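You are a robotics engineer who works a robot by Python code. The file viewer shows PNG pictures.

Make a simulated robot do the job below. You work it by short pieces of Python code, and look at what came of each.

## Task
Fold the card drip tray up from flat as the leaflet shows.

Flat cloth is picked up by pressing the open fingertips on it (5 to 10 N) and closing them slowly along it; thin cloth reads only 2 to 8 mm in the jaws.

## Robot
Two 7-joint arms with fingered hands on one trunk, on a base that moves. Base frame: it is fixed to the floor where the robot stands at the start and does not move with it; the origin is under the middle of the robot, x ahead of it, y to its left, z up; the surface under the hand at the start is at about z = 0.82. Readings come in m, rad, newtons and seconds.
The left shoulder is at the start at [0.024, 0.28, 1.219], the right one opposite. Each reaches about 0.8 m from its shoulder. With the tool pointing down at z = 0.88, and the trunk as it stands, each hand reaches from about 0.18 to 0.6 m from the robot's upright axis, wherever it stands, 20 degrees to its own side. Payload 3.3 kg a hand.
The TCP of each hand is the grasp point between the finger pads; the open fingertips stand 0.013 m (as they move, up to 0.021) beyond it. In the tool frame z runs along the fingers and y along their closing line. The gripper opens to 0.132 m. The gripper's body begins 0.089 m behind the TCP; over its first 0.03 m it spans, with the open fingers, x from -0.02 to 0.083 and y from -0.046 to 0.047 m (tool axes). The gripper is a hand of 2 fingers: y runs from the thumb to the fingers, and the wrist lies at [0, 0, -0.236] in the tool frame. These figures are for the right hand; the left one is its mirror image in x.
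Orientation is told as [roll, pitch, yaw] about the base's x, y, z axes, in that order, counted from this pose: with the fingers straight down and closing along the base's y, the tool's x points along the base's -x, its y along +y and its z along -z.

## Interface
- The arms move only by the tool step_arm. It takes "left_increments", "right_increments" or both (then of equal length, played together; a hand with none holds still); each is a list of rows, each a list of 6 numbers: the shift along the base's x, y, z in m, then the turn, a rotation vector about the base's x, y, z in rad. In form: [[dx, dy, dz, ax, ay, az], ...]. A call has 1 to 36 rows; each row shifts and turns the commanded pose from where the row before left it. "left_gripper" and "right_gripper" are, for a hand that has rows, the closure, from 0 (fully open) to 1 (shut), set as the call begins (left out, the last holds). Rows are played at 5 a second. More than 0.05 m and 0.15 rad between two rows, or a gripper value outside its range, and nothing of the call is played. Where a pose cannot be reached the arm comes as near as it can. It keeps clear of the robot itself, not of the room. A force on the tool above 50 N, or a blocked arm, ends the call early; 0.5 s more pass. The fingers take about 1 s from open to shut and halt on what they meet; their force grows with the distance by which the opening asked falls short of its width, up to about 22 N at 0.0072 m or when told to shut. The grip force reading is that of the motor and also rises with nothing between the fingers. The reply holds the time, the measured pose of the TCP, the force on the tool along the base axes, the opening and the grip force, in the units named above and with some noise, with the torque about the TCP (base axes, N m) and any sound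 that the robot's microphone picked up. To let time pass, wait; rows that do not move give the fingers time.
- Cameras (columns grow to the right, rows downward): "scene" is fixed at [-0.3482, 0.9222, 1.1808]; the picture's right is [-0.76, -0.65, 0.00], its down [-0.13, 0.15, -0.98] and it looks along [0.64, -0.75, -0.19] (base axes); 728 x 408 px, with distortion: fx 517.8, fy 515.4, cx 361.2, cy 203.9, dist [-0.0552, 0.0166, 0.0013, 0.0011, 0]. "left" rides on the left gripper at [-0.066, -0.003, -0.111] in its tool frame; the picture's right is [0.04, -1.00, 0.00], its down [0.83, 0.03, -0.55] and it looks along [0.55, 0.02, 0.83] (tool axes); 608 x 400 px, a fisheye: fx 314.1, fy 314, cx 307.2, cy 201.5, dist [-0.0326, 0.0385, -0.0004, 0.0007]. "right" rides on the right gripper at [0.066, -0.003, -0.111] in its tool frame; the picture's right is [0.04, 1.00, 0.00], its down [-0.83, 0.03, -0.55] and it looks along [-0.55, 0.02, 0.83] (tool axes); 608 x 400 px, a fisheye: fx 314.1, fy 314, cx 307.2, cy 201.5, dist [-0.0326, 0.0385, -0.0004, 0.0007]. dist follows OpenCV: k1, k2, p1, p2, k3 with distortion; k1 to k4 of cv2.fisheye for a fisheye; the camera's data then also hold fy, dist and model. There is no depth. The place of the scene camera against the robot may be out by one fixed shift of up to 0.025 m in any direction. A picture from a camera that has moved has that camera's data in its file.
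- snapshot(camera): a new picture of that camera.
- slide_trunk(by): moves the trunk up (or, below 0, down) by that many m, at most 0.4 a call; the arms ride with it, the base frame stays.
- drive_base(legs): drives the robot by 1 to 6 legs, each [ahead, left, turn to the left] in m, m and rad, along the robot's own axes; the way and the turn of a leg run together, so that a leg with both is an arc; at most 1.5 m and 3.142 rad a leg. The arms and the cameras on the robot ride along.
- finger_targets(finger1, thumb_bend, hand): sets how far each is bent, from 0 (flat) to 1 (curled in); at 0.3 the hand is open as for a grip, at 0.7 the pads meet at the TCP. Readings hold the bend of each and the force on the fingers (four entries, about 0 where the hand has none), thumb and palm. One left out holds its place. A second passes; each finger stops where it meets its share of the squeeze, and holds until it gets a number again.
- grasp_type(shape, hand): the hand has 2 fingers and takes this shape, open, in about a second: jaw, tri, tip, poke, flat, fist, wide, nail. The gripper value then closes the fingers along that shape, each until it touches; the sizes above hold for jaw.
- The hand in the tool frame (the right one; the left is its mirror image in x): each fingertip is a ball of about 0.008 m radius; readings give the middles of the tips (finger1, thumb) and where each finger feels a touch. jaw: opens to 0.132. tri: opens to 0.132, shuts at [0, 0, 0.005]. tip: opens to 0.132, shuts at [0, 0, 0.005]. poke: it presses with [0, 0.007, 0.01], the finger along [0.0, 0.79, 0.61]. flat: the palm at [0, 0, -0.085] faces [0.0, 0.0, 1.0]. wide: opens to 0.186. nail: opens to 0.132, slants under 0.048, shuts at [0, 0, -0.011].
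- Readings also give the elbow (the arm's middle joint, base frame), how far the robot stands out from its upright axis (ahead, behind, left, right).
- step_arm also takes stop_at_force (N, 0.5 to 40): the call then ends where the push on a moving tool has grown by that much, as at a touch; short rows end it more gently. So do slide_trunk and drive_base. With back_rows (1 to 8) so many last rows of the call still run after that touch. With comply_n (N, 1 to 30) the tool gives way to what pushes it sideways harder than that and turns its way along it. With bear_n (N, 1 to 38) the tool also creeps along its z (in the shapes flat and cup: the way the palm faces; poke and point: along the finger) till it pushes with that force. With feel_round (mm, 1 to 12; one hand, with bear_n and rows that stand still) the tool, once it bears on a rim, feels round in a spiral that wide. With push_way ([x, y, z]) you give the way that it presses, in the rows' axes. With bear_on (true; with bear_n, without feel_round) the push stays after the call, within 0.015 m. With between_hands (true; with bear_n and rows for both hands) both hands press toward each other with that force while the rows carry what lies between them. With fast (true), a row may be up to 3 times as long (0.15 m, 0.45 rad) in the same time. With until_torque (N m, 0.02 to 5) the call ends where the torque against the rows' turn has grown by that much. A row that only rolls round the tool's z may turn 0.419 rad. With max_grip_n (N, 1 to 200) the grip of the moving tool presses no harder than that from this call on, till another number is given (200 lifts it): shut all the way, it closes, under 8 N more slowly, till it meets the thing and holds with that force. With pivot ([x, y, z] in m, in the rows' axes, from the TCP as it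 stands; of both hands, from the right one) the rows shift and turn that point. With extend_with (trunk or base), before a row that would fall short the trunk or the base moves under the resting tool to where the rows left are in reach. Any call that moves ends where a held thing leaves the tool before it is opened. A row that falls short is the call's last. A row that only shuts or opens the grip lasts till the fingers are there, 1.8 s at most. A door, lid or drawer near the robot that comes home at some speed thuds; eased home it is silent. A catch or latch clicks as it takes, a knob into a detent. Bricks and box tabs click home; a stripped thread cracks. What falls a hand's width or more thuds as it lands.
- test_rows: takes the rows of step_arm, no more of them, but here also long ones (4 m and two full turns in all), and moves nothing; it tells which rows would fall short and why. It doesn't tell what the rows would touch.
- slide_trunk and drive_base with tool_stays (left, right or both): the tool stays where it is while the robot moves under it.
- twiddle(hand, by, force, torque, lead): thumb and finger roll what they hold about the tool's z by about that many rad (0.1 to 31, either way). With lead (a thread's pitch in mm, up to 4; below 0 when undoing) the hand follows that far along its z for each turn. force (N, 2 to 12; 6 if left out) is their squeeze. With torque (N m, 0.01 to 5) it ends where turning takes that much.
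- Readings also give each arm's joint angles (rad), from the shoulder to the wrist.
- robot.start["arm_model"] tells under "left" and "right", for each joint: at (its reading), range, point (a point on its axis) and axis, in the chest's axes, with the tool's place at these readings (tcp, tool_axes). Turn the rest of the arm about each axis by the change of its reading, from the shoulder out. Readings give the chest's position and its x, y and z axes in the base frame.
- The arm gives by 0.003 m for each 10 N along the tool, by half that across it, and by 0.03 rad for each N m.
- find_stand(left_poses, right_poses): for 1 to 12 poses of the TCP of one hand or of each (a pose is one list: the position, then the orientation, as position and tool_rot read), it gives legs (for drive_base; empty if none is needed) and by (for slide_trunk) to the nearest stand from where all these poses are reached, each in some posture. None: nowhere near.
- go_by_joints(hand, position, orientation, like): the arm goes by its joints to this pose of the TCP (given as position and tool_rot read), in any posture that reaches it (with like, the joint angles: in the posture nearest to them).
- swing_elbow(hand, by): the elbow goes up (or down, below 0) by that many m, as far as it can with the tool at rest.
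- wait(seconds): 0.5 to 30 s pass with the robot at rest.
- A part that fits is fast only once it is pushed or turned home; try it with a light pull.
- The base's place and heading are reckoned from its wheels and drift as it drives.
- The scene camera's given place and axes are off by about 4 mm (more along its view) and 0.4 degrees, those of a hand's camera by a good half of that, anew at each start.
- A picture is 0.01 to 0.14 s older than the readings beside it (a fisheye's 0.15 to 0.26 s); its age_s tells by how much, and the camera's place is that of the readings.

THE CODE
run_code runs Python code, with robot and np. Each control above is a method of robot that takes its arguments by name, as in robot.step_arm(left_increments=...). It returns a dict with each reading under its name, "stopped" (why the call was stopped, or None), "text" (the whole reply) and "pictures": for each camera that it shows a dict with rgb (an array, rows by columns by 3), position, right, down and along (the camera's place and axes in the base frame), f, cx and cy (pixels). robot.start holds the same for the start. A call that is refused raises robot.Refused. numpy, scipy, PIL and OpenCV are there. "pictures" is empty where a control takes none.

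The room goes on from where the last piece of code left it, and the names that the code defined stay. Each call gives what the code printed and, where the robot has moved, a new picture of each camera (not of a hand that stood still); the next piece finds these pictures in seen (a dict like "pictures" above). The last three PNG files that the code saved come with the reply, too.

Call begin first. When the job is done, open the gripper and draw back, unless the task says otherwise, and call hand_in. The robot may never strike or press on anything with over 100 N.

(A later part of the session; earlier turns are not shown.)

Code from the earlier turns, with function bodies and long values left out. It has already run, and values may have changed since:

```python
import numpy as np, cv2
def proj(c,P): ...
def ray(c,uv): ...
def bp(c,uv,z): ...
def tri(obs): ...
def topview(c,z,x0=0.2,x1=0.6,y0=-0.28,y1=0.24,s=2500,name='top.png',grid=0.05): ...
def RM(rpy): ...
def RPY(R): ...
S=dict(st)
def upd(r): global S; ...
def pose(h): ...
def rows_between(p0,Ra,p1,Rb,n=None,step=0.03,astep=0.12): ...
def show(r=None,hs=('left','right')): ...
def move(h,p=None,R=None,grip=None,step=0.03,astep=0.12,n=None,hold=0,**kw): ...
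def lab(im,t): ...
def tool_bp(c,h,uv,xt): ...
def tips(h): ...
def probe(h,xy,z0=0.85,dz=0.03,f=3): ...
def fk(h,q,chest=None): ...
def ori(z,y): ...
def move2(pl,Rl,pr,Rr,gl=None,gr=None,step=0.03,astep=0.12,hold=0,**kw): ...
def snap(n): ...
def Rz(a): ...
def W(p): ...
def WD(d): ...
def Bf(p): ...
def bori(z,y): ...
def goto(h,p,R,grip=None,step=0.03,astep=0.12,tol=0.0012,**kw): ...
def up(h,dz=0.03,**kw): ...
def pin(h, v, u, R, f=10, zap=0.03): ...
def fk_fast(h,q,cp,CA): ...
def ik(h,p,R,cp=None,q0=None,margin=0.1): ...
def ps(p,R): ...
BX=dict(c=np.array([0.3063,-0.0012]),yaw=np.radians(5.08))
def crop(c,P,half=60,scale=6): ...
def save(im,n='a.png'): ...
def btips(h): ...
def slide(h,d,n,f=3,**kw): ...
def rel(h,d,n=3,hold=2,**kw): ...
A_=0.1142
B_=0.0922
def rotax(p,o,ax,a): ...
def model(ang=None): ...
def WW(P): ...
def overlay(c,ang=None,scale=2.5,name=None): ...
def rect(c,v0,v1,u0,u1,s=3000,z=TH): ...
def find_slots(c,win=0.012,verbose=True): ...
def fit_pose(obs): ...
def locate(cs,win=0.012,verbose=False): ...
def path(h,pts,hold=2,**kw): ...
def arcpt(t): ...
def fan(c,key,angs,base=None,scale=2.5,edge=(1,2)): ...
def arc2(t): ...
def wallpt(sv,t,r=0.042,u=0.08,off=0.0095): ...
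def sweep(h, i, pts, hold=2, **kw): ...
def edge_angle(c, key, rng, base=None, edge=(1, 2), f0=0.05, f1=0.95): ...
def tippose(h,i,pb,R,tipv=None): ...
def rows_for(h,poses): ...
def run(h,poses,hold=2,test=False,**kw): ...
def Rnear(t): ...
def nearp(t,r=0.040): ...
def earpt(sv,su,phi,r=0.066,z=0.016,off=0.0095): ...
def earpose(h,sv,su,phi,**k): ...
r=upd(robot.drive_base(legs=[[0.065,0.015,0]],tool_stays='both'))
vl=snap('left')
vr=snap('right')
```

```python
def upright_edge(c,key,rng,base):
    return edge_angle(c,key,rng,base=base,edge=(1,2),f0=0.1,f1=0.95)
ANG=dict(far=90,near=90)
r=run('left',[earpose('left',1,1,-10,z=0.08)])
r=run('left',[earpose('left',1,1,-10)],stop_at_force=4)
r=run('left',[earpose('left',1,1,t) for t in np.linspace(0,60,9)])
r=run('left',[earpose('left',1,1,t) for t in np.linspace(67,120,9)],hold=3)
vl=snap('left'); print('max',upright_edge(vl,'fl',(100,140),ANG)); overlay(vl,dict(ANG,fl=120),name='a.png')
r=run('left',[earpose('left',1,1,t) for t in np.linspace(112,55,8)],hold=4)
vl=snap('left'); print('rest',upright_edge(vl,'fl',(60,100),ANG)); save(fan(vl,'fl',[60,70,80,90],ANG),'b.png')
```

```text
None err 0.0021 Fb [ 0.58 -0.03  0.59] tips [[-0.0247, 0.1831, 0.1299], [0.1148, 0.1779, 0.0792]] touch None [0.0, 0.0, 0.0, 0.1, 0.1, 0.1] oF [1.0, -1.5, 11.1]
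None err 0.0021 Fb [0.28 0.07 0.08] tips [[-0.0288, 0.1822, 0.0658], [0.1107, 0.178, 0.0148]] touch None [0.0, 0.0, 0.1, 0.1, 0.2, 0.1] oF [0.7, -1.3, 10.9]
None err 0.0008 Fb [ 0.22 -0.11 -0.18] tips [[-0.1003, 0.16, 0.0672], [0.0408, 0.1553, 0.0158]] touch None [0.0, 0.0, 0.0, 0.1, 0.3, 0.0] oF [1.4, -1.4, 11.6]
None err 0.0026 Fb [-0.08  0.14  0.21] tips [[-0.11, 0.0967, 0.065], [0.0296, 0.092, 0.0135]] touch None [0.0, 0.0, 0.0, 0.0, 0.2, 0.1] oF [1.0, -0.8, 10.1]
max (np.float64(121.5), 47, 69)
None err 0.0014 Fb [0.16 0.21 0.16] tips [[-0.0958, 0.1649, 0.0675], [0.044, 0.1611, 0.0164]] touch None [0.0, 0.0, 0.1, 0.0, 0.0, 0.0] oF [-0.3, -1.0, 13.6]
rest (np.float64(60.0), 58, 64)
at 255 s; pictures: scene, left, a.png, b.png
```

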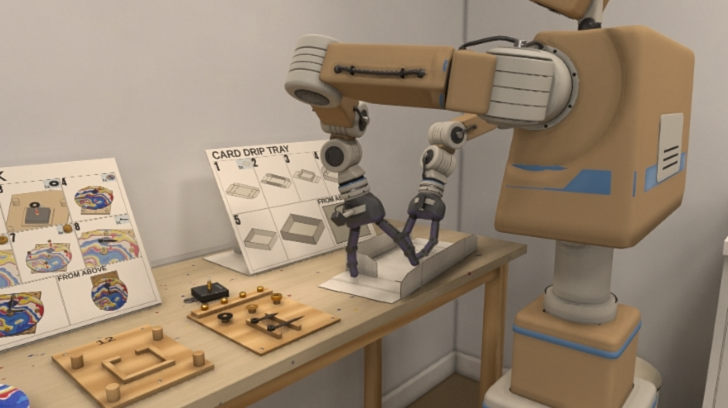

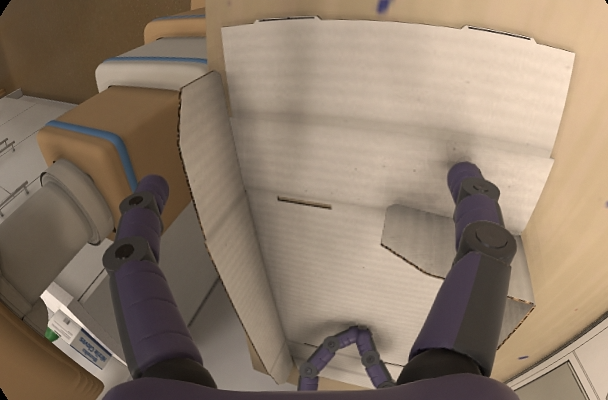

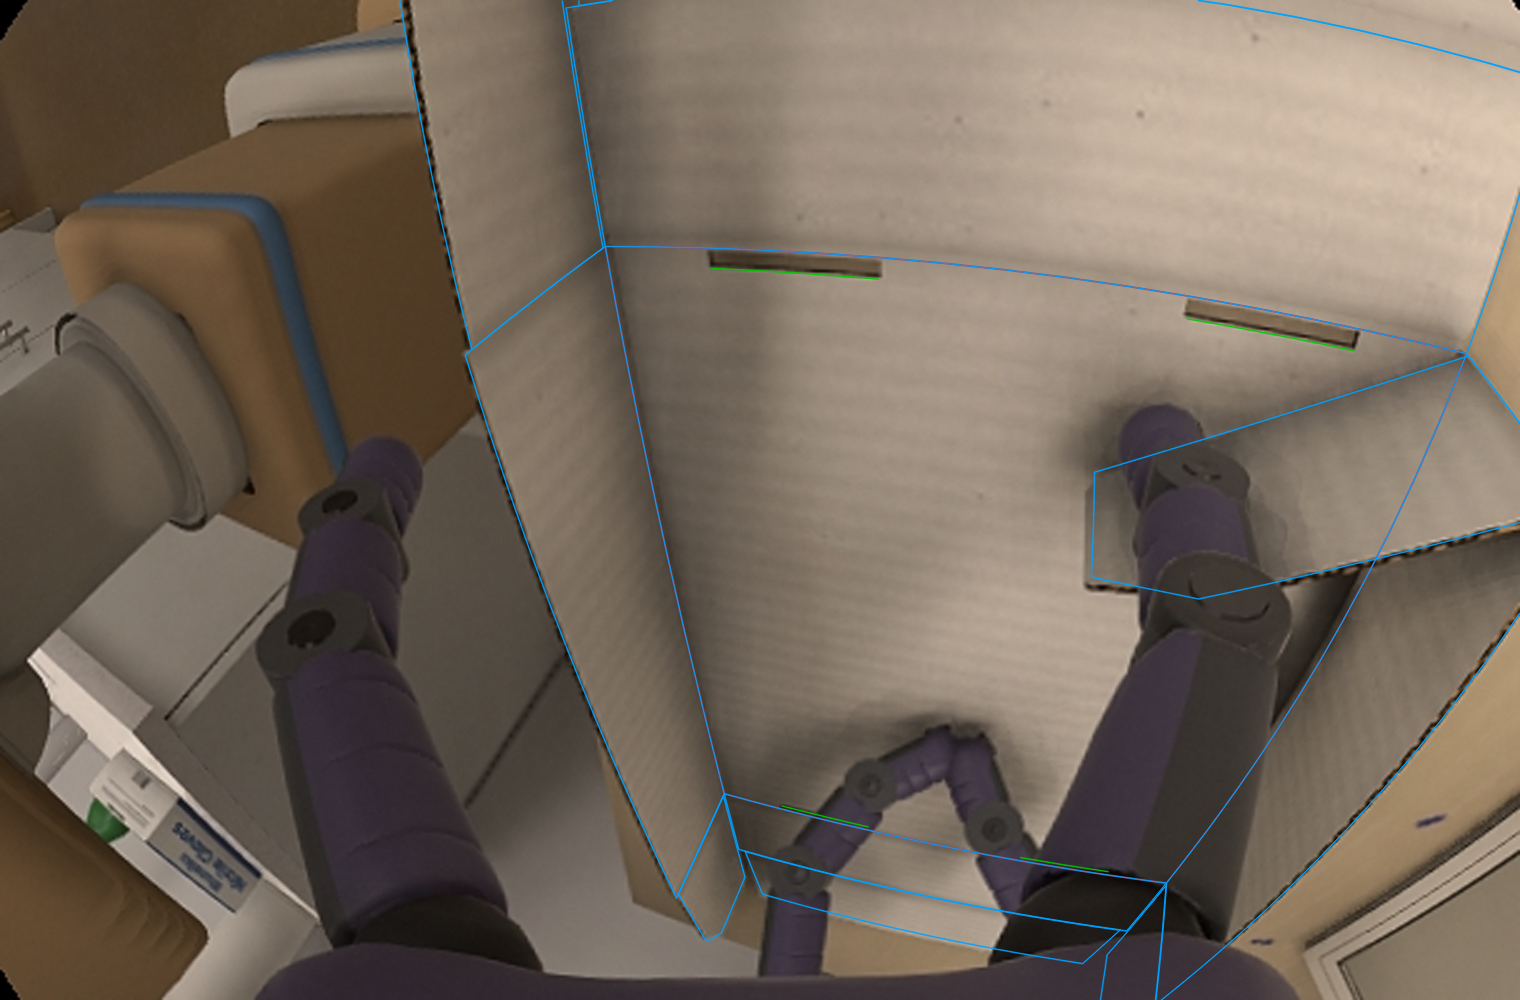

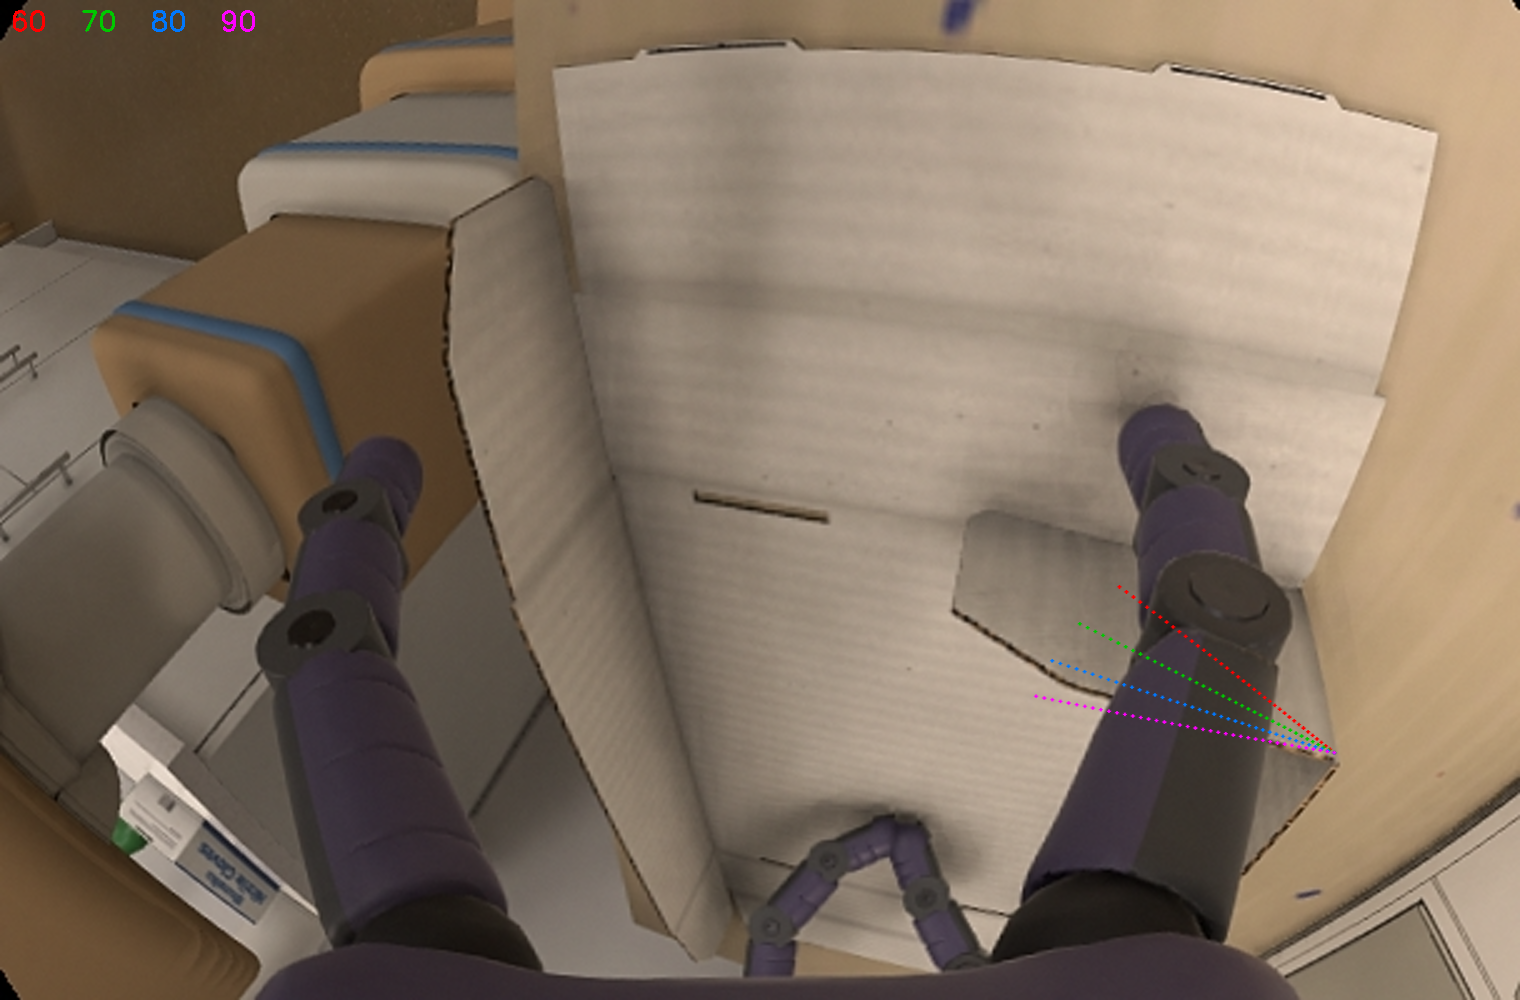

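```python
def earpose(h,sv,su,phi,**k):
    R=bori([-sv*0.40,-su*0.1,-1],[-1,0,0]); i=1 if sv>0 else 0
    return tippose(h,i,earpt(sv,su,phi,**k),R,[0,-sv*0.074,0.005])
def fold_ear(h,sv,su,mx=120,name='a.png'):
    key=('f' if sv>0 else 'n')+('l' if su>0 else 'r')
    r=run(h,[earpose(h,sv,su,-10,z=0.085)])
    if np.linalg.norm(pose(h)[0]-earpose(h,sv,su,-10,z=0.085)[0])>0.006: print('short');return
    r=run(h,[earpose(h,sv,su,-10,z=0.06)],hold=0)
    r=run(h,[earpose(h,sv,su,-10,z=0.017)],stop_at_force=4)
    if r['stopped']: return
    r=run(h,[earpose(h,sv,su,t,z=0.017) for t in np.linspace(0,60,9)],hold=0)
    r=run(h,[earpose(h,sv,su,t,z=0.017) for t in np.linspace(67,mx,9)],hold=3)
    c=snap(h); print('max',upright_edge(c,key,(100,140),ANG))
    r=run(h,[earpose(h,sv,su,t,z=0.017) for t in np.linspace(mx-8,55,8)],hold=1)
    r=run(h,[earpose(h,sv,su,55,z=0.09)],hold=3)
    c=snap(h); save(fan(c,key,[70,80,90,100],ANG),name)
r=run('left',[earpose('left',1,1,55,z=0.09)])
run('left',[earpose('left',-1,1,-10,z=0.085),earpose('left',-1,1,-10)]+[earpose('left',-1,1,t) for t in np.linspace(0,130,10)],test=True)
fold_ear('left',-1,1)
```

```text
None err 0.0020 Fb [-0.25  0.35  0.96] tips [[-0.0937, 0.1637, 0.1474], [0.0437, 0.16, 0.0901]] touch None [0.1, 0.0, 0.1, 0.1, 0.0, 0.1] oF [-1.1, -0.7, 14.1]
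every row is in reach
left fingertips at the last pose, as now bent (base frame): [[0.255, 0.072, 0.835], [0.391, 0.095, 0.89]]
None err 0.0013 Fb [-0.15 -0.21 -0.13] tips [[-0.1145, 0.1786, 0.0843], [0.0248, 0.1831, 0.1369]] touch None [0.0, 0.1, 0.1, 0.1, 0.0, 0.0] oF [-0.2, 0.2, 10.6]
None err 0.0027 Fb [0.42 0.85 0.1 ] tips [[-0.1129, 0.1756, 0.0618], [0.0259, 0.1818, 0.1155]] touch None [0.0, 0.0, 0.0, 0.1, 0.0, 0.0] oF [-0.1, 0.3, 13.2]
None err 0.0012 Fb [0.73 0.11 0.17] tips [[-0.1146, 0.1776, 0.0166], [0.0244, 0.1846, 0.0695]] touch None [0.0, 0.1, 0.0, 0.0, 0.1, 0.0] oF [-0.8, -0.8, 12.8]
None err 0.0012 Fb [ 0.18 -0.13  0.6 ] tips [[-0.039, 0.1552, 0.018], [0.0983, 0.1613, 0.0717]] touch [[0.0057, 0.0703, 0.0078], None] [0.4, 0.0, 0.1, 0.0, 0.0, 0.0] oF [0.0, -1.1, 12.5]
None err 0.0021 Fb [-0.28  0.26 -0.15] tips [[-0.0306, 0.0888, 0.0144], [0.1072, 0.0955, 0.0687]] touch [[0.0067, 0.0749, -0.0171], None] [0.3, 0.0, 0.0, 0.0, 0.0, 0.1] oF [-0.3, 0.2, 13.4]
max (np.float64(127.0), 33, 89)
None err 0.0022 Fb [0.21 0.78 0.2 ] tips [[-0.042, 0.1613, 0.017], [0.0959, 0.1673, 0.071]] touch None [0.0, 0.1, 0.0, 0.1, 0.0, 0.0] oF [-1.1, -0.2, 12.6]
None err 0.0032 Fb [-0.22  0.12  0.19] tips [[-0.0437, 0.1567, 0.0906], [0.0943, 0.1629, 0.1444]] touch None [0.0, 0.0, 0.0, 0.0, 0.1, 0.0] oF [-1.6, 0.3, 13.1]
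at 271 s; pictures: scene, left, a.png
```

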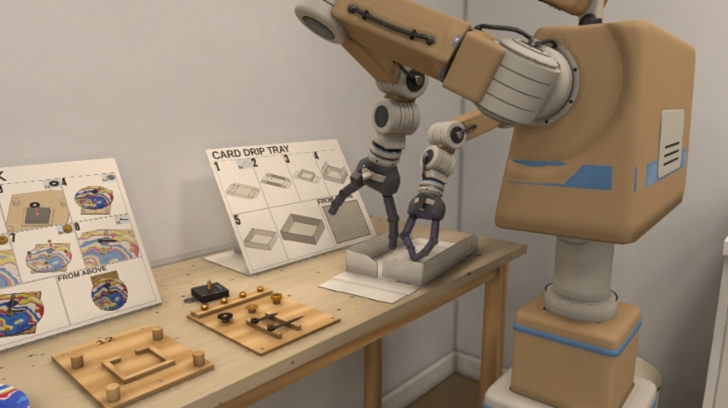

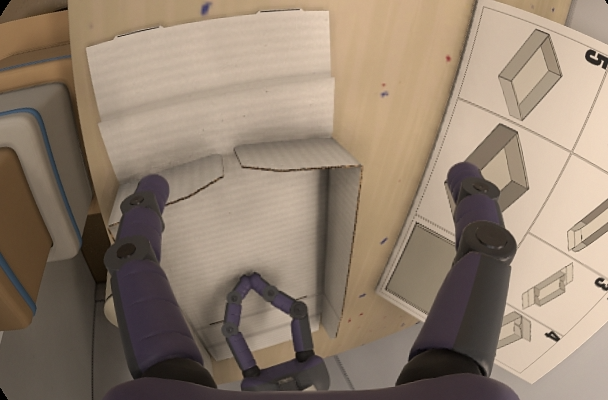

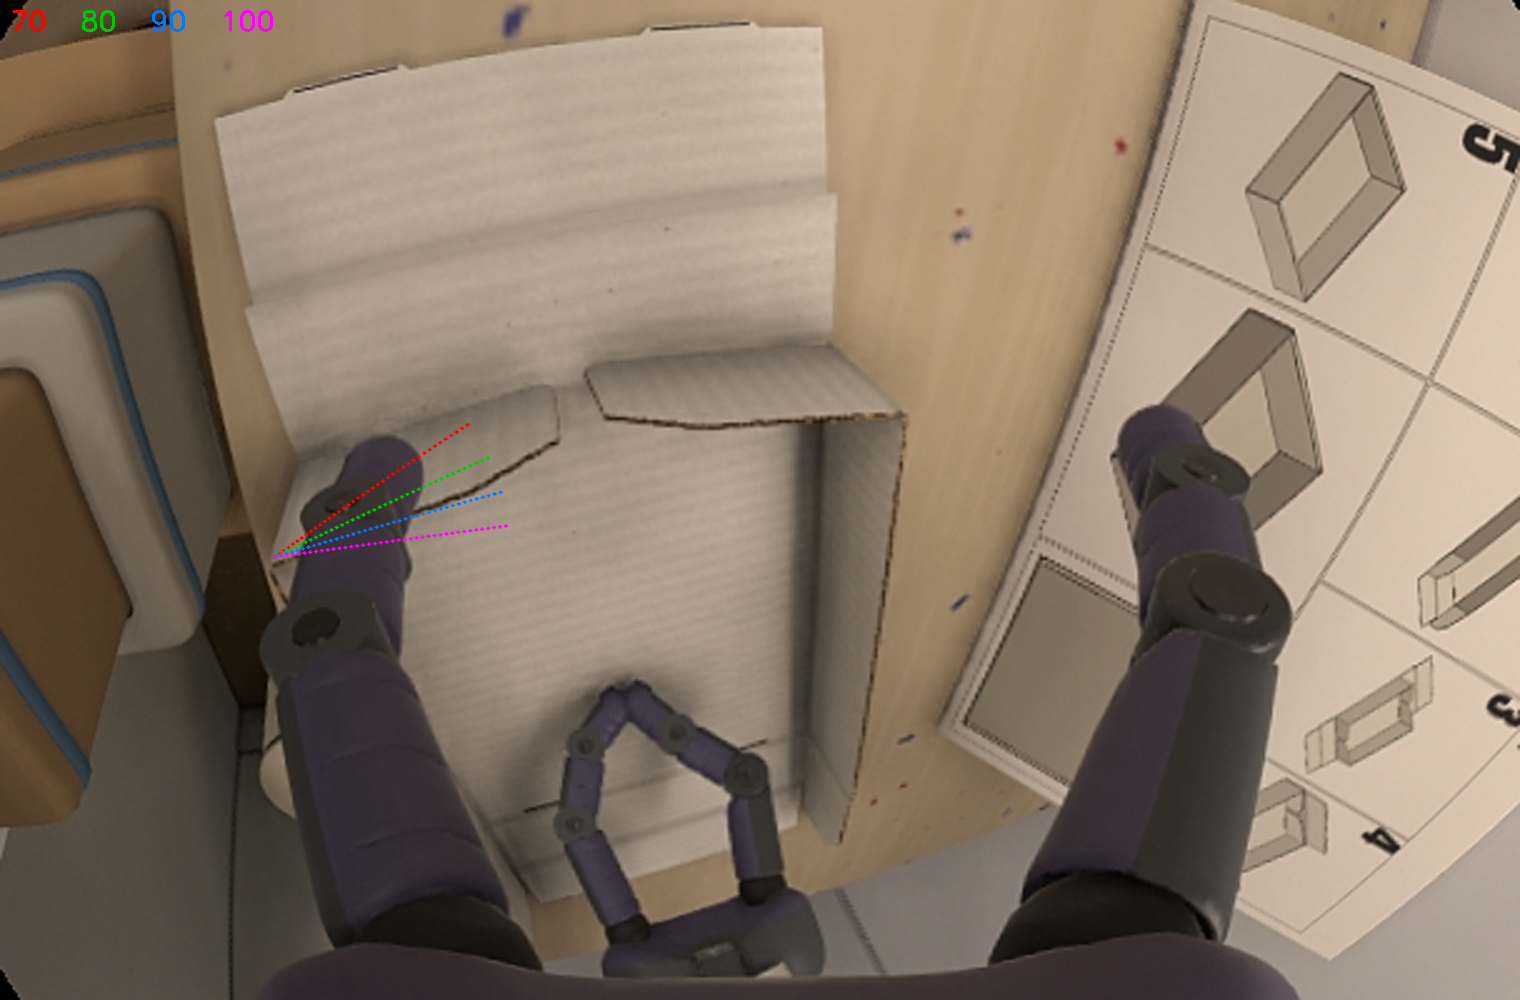

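```python
up('right',0.08)
r=move('right',W([0.0,-0.15,0.13]),bori([0,0.1,-1],[-1,0,0]),grip=0)
r=move('left',W([0.0,0.10,0.13]),bori([0,-0.1,-1],[-1,0,0]),hold=3)
vl=snap('left');vr=snap('right'); locate([vl,vr],verbose=True)
upd(robot.step_arm(left_increments=[[0]*6]*2,left_gripper=1.0))
pin('left',0.0,0.025,bori([0,-0.35,-1],[-1,0,0]),f=12,zap=0.08)
for sv in (1,-1):
    run('right',[earpose('right',sv,-1,-10,z=0.085),earpose('right',sv,-1,-10)]+[earpose('right',sv,-1,t) for t in np.linspace(0,130,10)],test=True)
vr=snap('right'); overlay(vr,dict(ANG,fl=85,nl=88),name='a.png')
```

```text
pose [ 0.3029 -0.002 ] 7.69 res [[0.1, 0.4], [0.6, 0.7], [-0.2, -1.9], [0.5, -1.4], [-0.6, 0.3], [0.1, 0.4]]
  slot [0.048 0.11 ] score 0.35 off [-5.1 -3.4] d 0.25
  slot [-0.048  0.11 ] score 0.35 off [-4.9 -5.1] d 0.25
  slot [ 0.048 -0.11 ] score 0.88 off [-0.1 -0.6] d 0.38
  slot [-0.048 -0.11 ] score 0.81 off [-0.6 -0.6] d 0.38
  slot [0.048 0.11 ] score 0.66 off [0.4 1.9] d 0.41
  slot [-0.048  0.11 ] score 0.60 off [-0.4  1.6] d 0.41
  slot [ 0.048 -0.11 ] score 0.87 off [ 0.6 -0.6] d 0.26
  slot [-0.048 -0.11 ] score 0.82 off [-0.4 -0.4] d 0.27
pose [ 0.3029 -0.0021] 7.67 res [[-0.0, 0.5], [0.5, 0.6], [-0.1, -2.0], [0.6, -1.6], [-0.8, 0.4], [0.3, 0.3]]
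pin left None [-3.0, 0.3, 11.0] [[-0.0027, 0.0245, 0.0108], [0.0079, 0.0236, 0.0119]]
right hand would fall short: row 4 (row 4: joint 3 at its end (1 is at the shoulder); short by 0.011 m and 0.07 rad; another posture of the arm reaches the last pose; with extend_with the robot looks for a place from which the rows are in reach)
right fingertips at the last pose, as now bent (base frame): [[0.213, -0.098, 0.893], [0.349, -0.075, 0.839]]
every row is in reach
right fingertips at the last pose, as now bent (base frame): [[0.278, -0.084, 0.838], [0.414, -0.071, 0.894]]
at 291 s; pictures: scene, right, left, a.png
```

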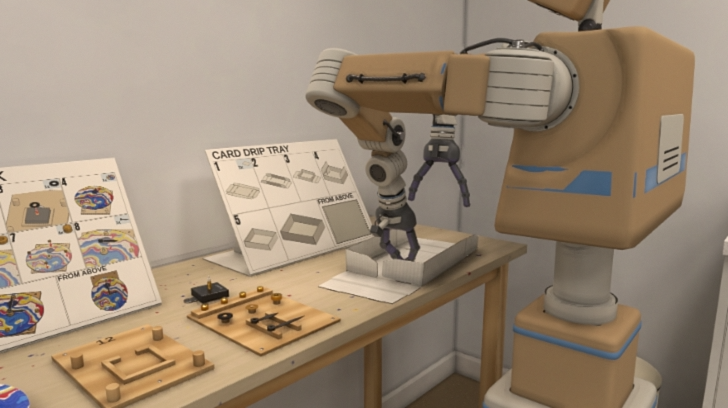

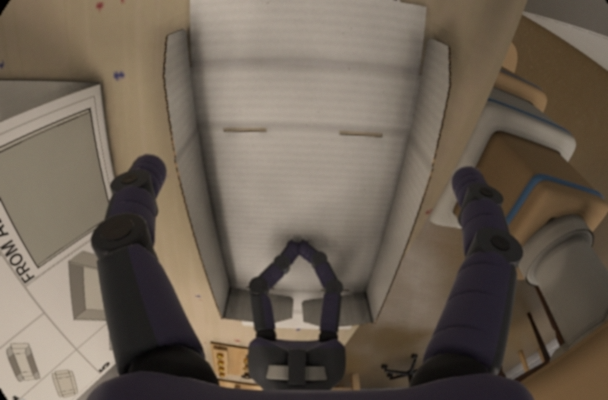

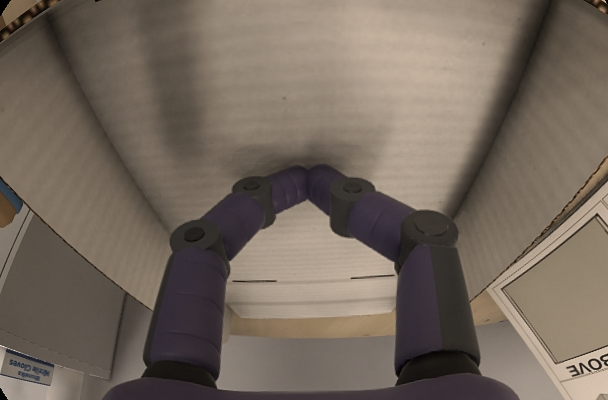

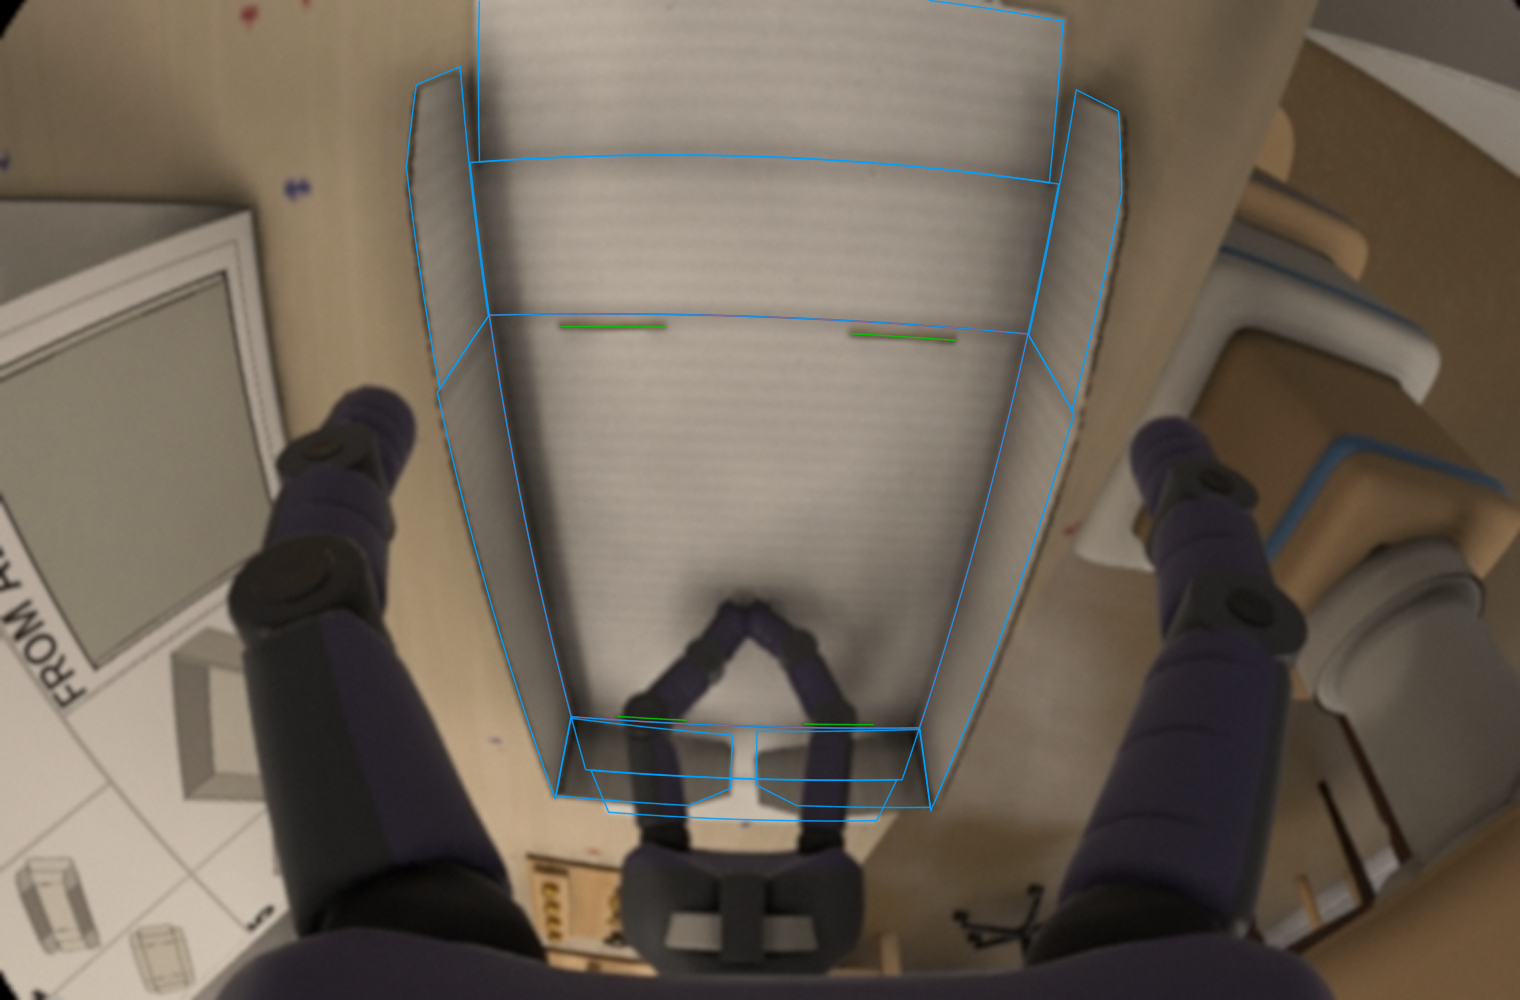

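```python
def earpose(h,sv,su,phi,tl=0.40,**k):
    R=bori([-sv*tl,-su*0.1,-1],[-1,0,0]); i=1 if sv>0 else 0
    return tippose(h,i,earpt(sv,su,phi,**k),R,[0,-sv*0.074,0.005])
run('right',[earpose('right',1,-1,-7,z=0.075,tl=0.25),earpose('right',1,-1,-7,tl=0.3),earpose('right',1,-1,20,tl=0.36)]+[earpose('right',1,-1,t) for t in np.linspace(40,130,6)],test=True)
```

```text
every row is in reach
right fingertips at the last pose, as now bent (base frame): [[0.213, -0.098, 0.892], [0.349, -0.075, 0.839]]
at 291 s; pictures: scene
```

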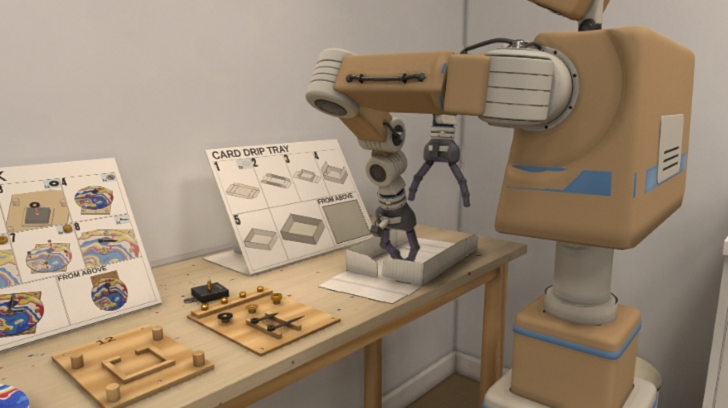

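```python
h='right'
r=run(h,[earpose(h,1,-1,-9,z=0.075,tl=0.25)])
r=run(h,[earpose(h,1,-1,-9,z=0.017,tl=0.3)],stop_at_force=4)
if not r['stopped']:
    r=run(h,[earpose(h,1,-1,t,z=0.017,tl=np.interp(t,[0,30],[0.3,0.4])) for t in np.linspace(0,60,9)],hold=0)
    r=run(h,[earpose(h,1,-1,t,z=0.017) for t in np.linspace(67,119,9)],hold=3)
    c=snap(h); print('max',upright_edge(c,'fr',(100,140),ANG))
    r=run(h,[earpose(h,1,-1,t,z=0.017) for t in np.linspace(111,55,8)],hold=1)
    r=run(h,[earpose(h,1,-1,55,z=0.09)],hold=3)
    fold_ear('right',-1,-1,mx=119)
    vr=snap('right'); overlay(vr,dict(ANG,fl=85,nl=88,fr=90,nr=90),name='b.png')
```

```text
None err 0.0033 Fb [ 0.16 -0.26 -0.07] tips [[-0.0331, -0.1822, 0.1126], [0.1104, -0.1799, 0.0793]] touch None [0.0, 0.1, 0.0, 0.0, 0.0, 0.1] oF [-2.3, 0.9, 11.3]
None err 0.0021 Fb [ 0.48 -0.09  0.36] tips [[-0.0295, -0.1811, 0.0575], [0.1119, -0.1771, 0.0165]] touch None [0.0, 0.0, 0.0, 0.0, 0.0, 0.1] oF [-0.9, 0.4, 12.2]
None err 0.0025 Fb [ 0.33 -0.55  0.4 ] tips [[-0.095, -0.161, 0.071], [0.0433, -0.1553, 0.0173]] touch [None, [-0.0073, -0.071, 0.0073]] [0.0, 0.0, 0.0, 0.1, 0.3, 0.0] oF [-1.3, 1.4, 10.6]
None err 0.0018 Fb [-0.09 -0.14 -0.05] tips [[-0.1091, -0.0967, 0.0703], [0.0294, -0.091, 0.0169]] touch None [0.1, 0.1, 0.0, 0.0, 0.3, 0.0] oF [-0.4, 0.8, 11.9]
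max (np.float64(125.0), 58, 86)
None err 0.0009 Fb [0.04 0.3  0.4 ] tips [[-0.0934, -0.1662, 0.0698], [0.045, -0.1595, 0.0165]] touch None [0.0, 0.1, 0.0, 0.0, 0.0, 0.1] oF [-1.0, 0.2, 11.3]
None err 0.0020 Fb [-0.51  0.02  0.04] tips [[-0.0952, -0.1652, 0.1449], [0.0428, -0.1585, 0.0905]] touch None [0.0, 0.0, 0.0, 0.0, 0.0, 0.0] oF [-0.3, 0.8, 10.9]
None err 0.0018 Fb [0.32 0.09 0.12] tips [[-0.1109, -0.1769, 0.0853], [0.0266, -0.1824, 0.1411]] touch None [0.0, 0.0, 0.0, 0.0, 0.0, 0.0] oF [-1.4, 0.7, 10.1]
None err 0.0010 Fb [-0.04 -0.3   0.5 ] tips [[-0.1131, -0.1783, 0.0598], [0.0245, -0.1839, 0.1154]] touch None [0.0, 0.0, 0.1, 0.0, 0.1, 0.1] oF [-0.8, 0.8, 12.1]
None err 0.0022 Fb [-0.11 -0.09 -0.35] tips [[-0.1111, -0.1764, 0.0167], [0.0266, -0.181, 0.0723]] touch None [0.0, 0.1, 0.0, 0.0, 0.0, 0.0] oF [-0.5, -0.4, 11.1]
None err 0.0018 Fb [ 0.52  0.13 -0.2 ] tips [[-0.0403, -0.1565, 0.0178], [0.098, -0.1621, 0.0713]] touch None [0.1, 0.0, 0.0, 0.0, 0.0, 0.1] oF [0.1, 1.1, 10.9]
None err 0.0014 Fb [-0.13 -0.28 -0.2 ] tips [[-0.0286, -0.0902, 0.0165], [0.1094, -0.0957, 0.0717]] touch None [0.3, 0.0, 0.0, 0.0, 0.0, 0.0] oF [-1.5, 0.2, 10.7]
max (np.float64(124.0), 49, 81)
None err 0.0013 Fb [-0.38 -0.55 -0.4 ] tips [[-0.0446, -0.1606, 0.0178], [0.0937, -0.1658, 0.0724]] touch None [0.1, 0.0, 0.1, 0.0, 0.0, 0.0] oF [-1.5, -0.1, 12.8]
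None err 0.0011 Fb [-0.2  -0.2   0.27] tips [[-0.0444, -0.1591, 0.0907], [0.0939, -0.1643, 0.1453]] touch None [0.0, 0.0, 0.1, 0.0, 0.0, 0.0] oF [-2.9, 0.2, 13.0]
at 318 s; pictures: scene, right, a.png, b.png
```

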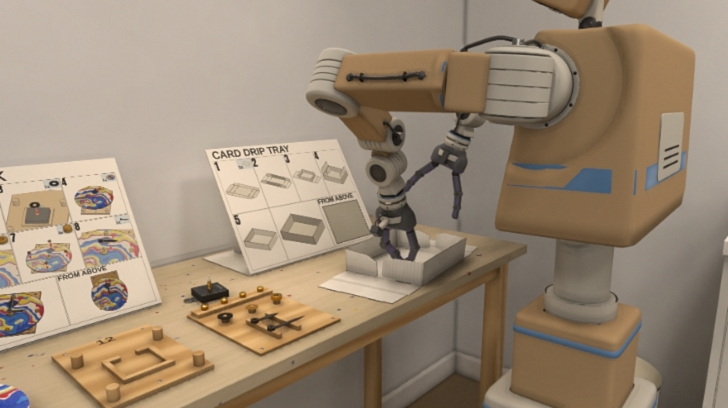

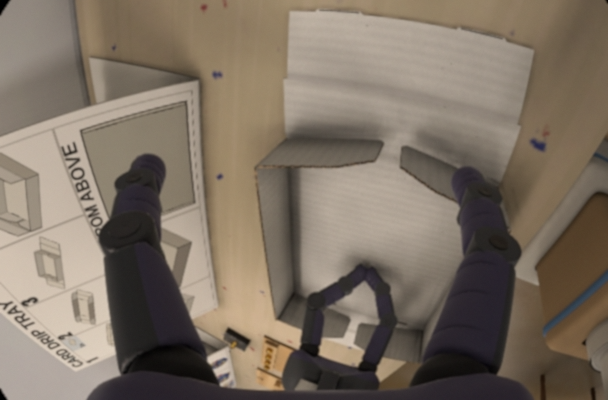

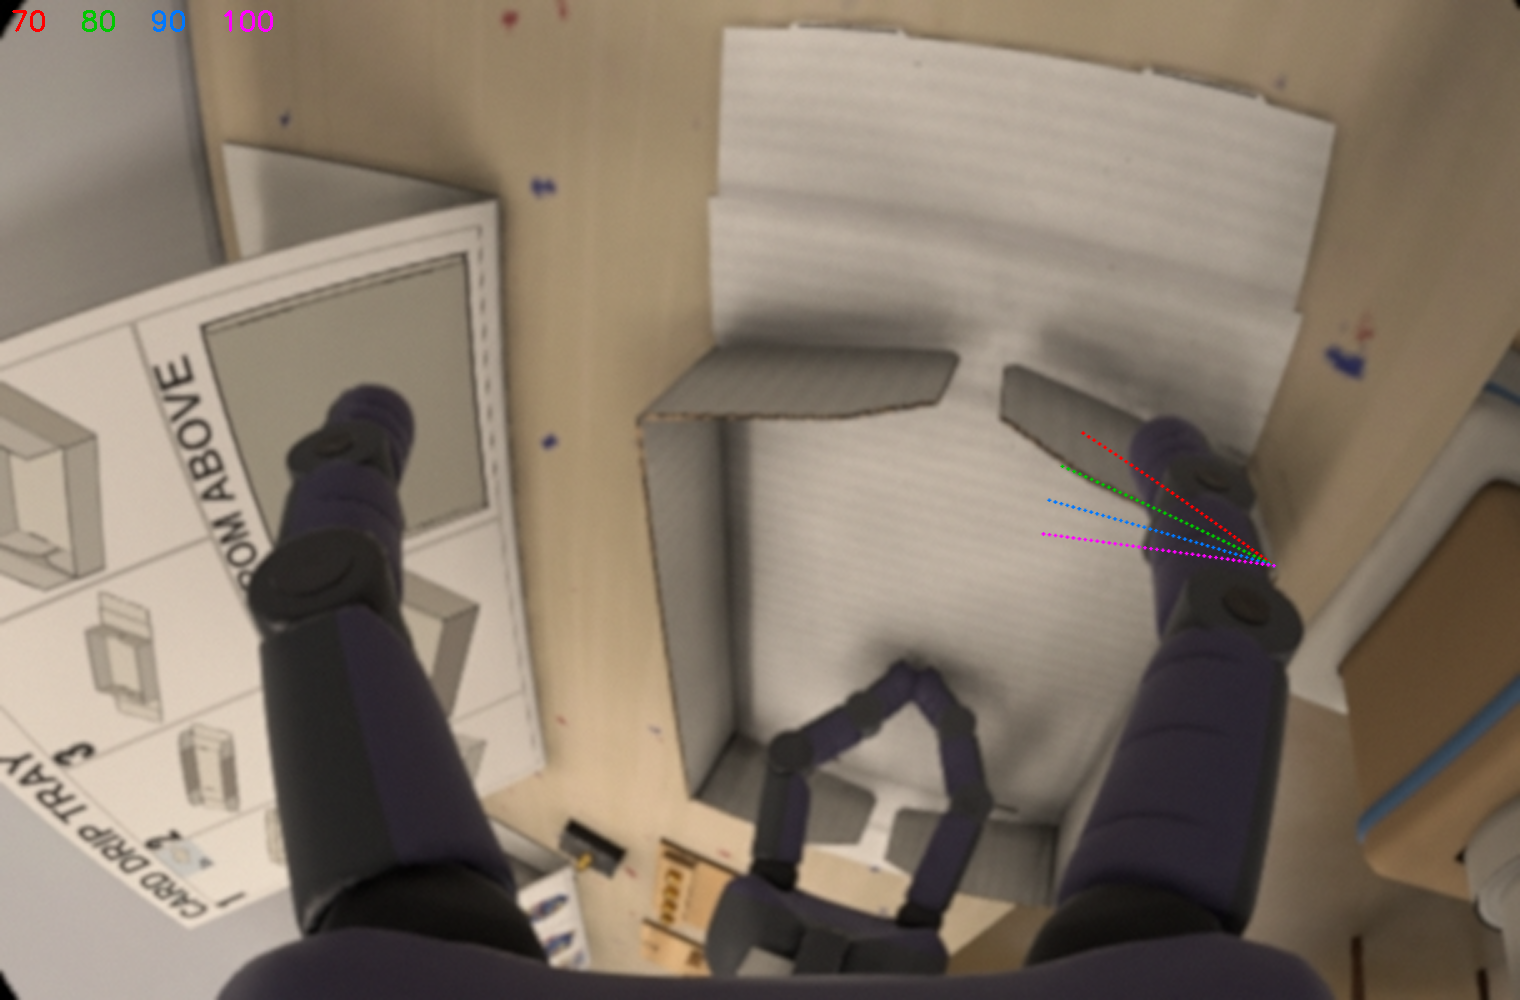

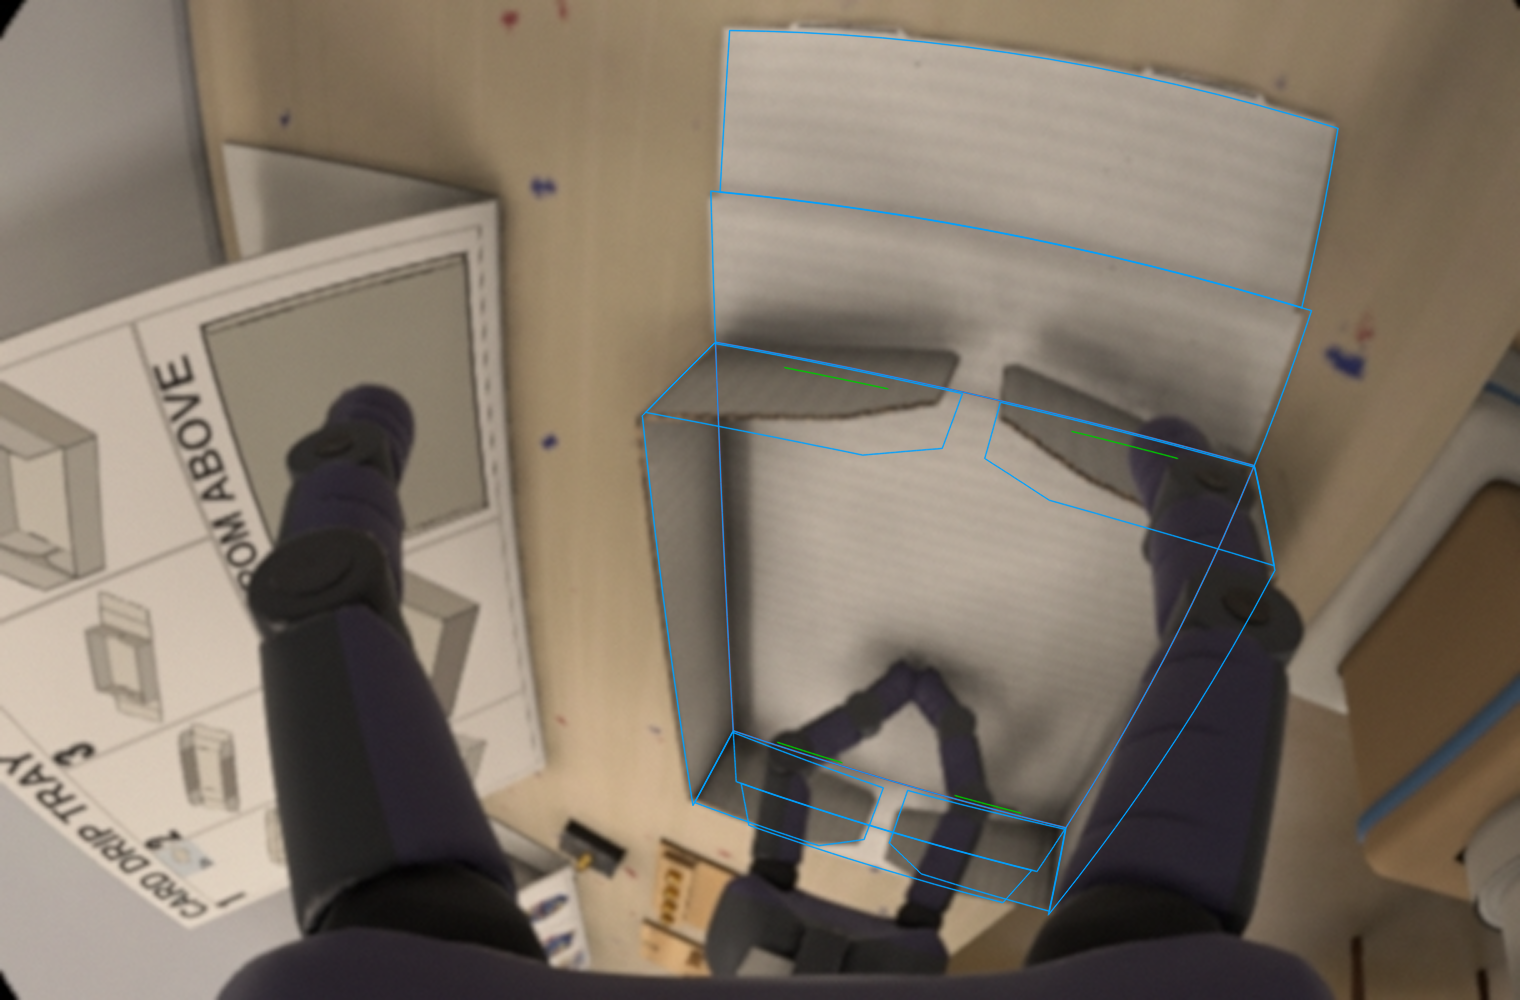

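```python
ANG.update(fl=85,nl=88,fr=79,nr=80)
r=upd(robot.step_arm(left_increments=[[0]*6]*5,bear_n=17,push_way=[0,0,-1],bear_on=True))
def Rend(su,t): # closing line along u, tool leaning by t (wrist outward)
    return bori([0,-su*np.sin(t),-np.cos(t)],[0,np.cos(t),-su*np.sin(t)])
print(np.round(Rend(-1,0.1),2))
UE=A_+0.1065
run('right',[(W([0,-0.21,0.12]),Rend(-1,0.1))],test=True)
r=run('right',[(W([0,-0.21,0.12]),Rend(-1,0.1))])
upd(robot.grasp_type(shape='nail',hand='right')); upd(robot.step_arm(right_increments=[[0]*6]*3,right_gripper=0.65))
print(S['right_fingertips'],S['right_joint angles'])
r=goto('right',*tippose('right',1,[0,-(UE+0.018),0.035],Rend(-1,0.1)))
vr=snap('right'); overlay(vr,ANG,name='a.png')
```

```text
[[-0.99 -0.13 -0.01]
 [-0.13  0.99  0.1 ]
 [ 0.    0.1  -1.  ]]
every row is in reach
right fingertips at the last pose, as now bent (base frame): [[0.321, -0.136, 0.944], [0.341, -0.283, 0.93]]
None err 0.0019 Fb [ 0.09  0.09 -0.21] tips [[-0.0002, -0.1354, 0.1241], [-0.0001, -0.2834, 0.11]] touch None [0.0, 0.0, 0.0, 0.0, 0.1, 0.1] oF [-1.5, 1.6, 18.0]
[[-0.0002, 0.0296, -0.011], [-0.0006, -0.033, -0.0101]] [1.92, 0.475, -1.927, 1.686, -1.25, 0.311, 1.082]
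at 329 s; pictures: scene, right, a.png
```

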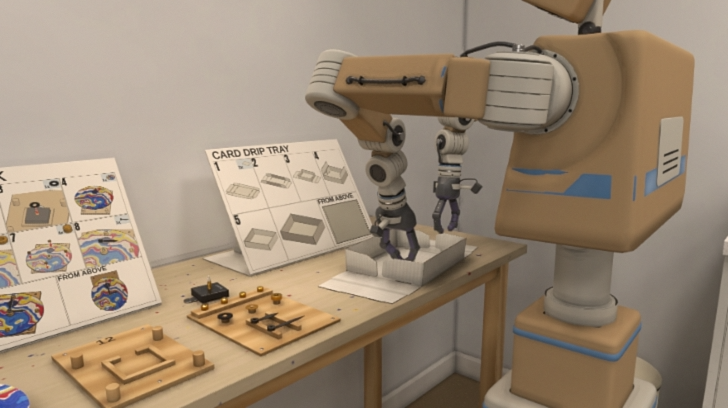

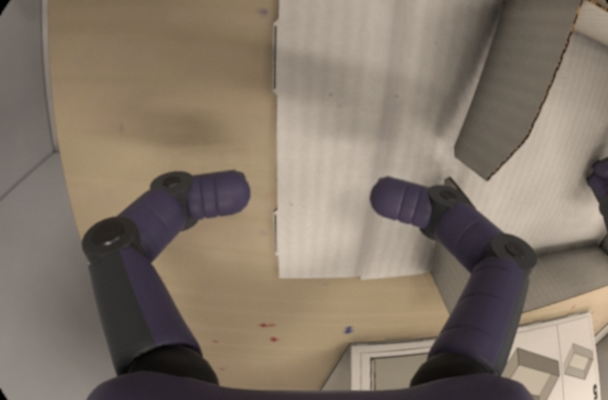

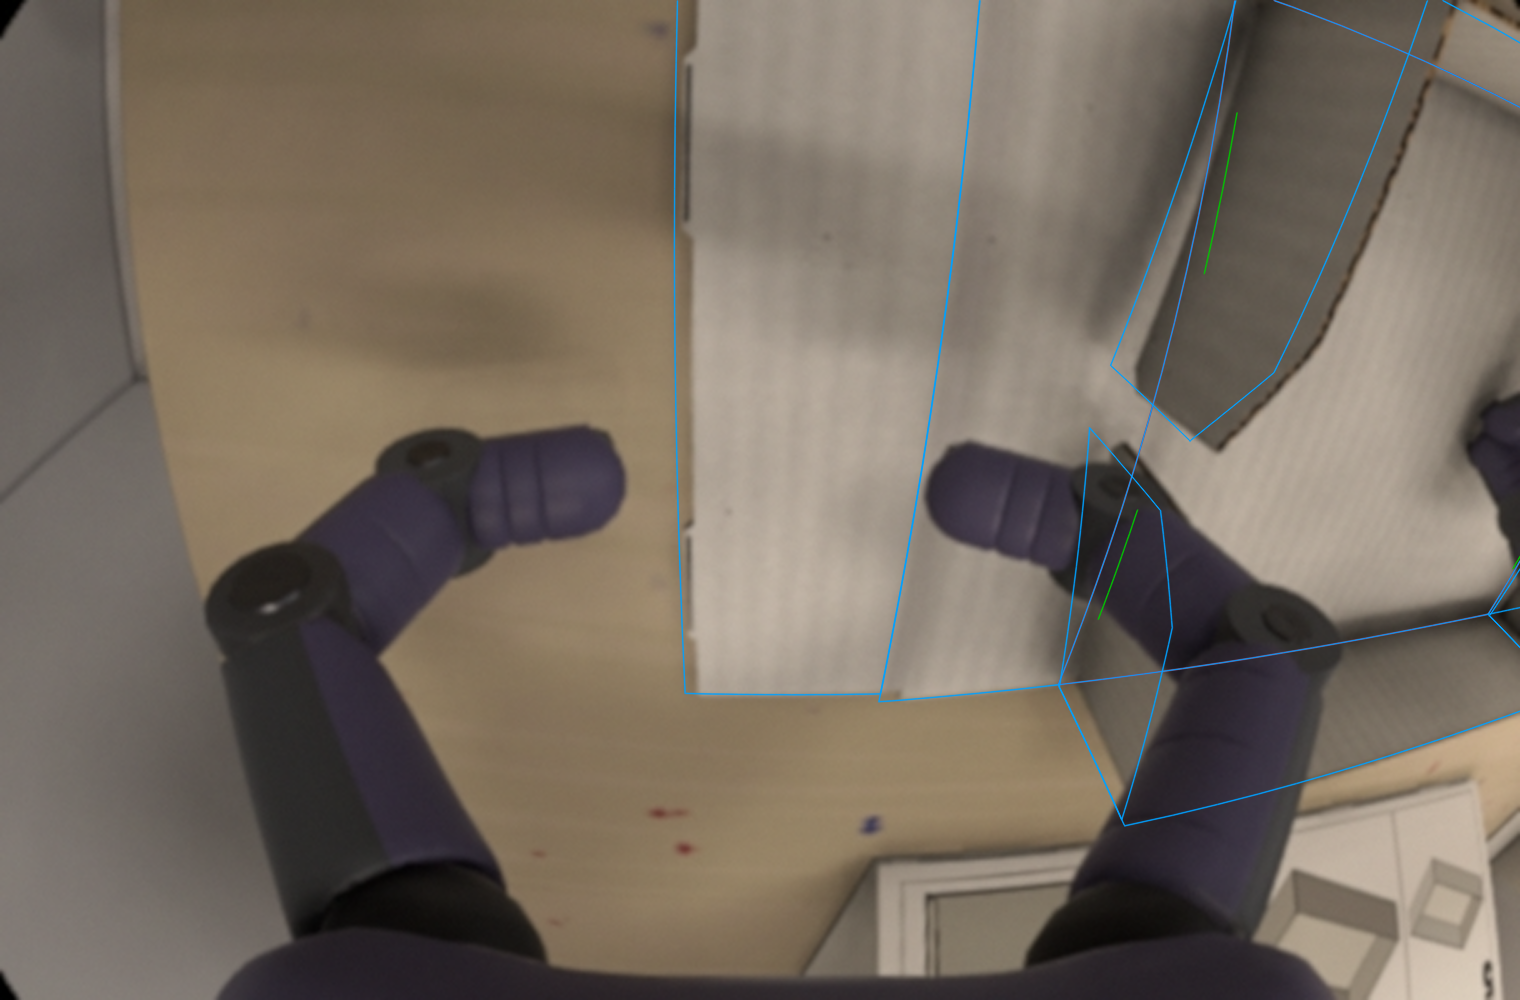

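```python
BX['c']=BX['c']+WD([0,0.002,0])[:2]
upd(robot.step_arm(right_increments=[[0]*6]*3,right_gripper=0.78)); print(S['right_fingertips'])
r=goto('right',*tippose('right',1,[0,-(UE+0.016),0.014],Rend(-1,0.11)),step=0.012)
r=upd(robot.step_arm(right_increments=[[0,0,-0.001,0,0,0]]*14,stop_at_force=2.5)); print(r['stopped'],btips('right'))
for k in range(7):
    r=slide('right',WD([0,0.003,0]),3,f=3)
    if abs(S['right_mean force'][1])>4.2: break
vr=snap('right'); save(crop(vr,tips('right')[1],60,6))
```

```text
[[-0.0005, 0.0225, -0.0112], [-0.0007, -0.0233, -0.0118]]
stopped in row 9 (right hand): the force on the tool changed by as much as was asked; the commanded pose now lies on the row's line, as far along as the tool got [[-0.0027, -0.1916, 0.0123], [-0.0025, -0.2371, 0.0076]]
None F [-0.21, -0.99, 3.15] tips [[-0.0004, -0.1875, 0.0132], [-0.0008, -0.2334, 0.0078]] touch [None, [0.0007, -0.0244, -0.0031]] [0.0, 0.0, 0.1, 0.1, 2.7, 0.1] other F [-1.7, 0.9, 16.4]
None F [-0.02, -1.62, 3.04] tips [[-0.0012, -0.1855, 0.013], [-0.0017, -0.2314, 0.0076]] touch [None, [0.0, -0.0243, -0.0034]] [0.0, 0.0, 0.0, 0.0, 3.2, 0.1] other F [-1.2, 1.9, 17.2]
None F [0.04, -2.06, 3.65] tips [[-0.0004, -0.1822, 0.0126], [-0.0001, -0.2268, 0.0078]] touch [None, [-0.0006, -0.0221, -0.0035]] [0.0, 0.0, 0.0, 0.0, 4.5, 0.0] other F [-0.8, 1.3, 15.9]
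None F [0.75, -5.16, 4.23] tips [[0.0004, -0.1805, 0.0128], [-0.0004, -0.2276, 0.0073]] touch [None, [0.0, -0.022, -0.0027]] [0.0, 0.0, 0.0, 0.1, 7.9, 0.0] other F [-1.5, 1.6, 16.6]
at 339 s; pictures: scene, right, a.png
```

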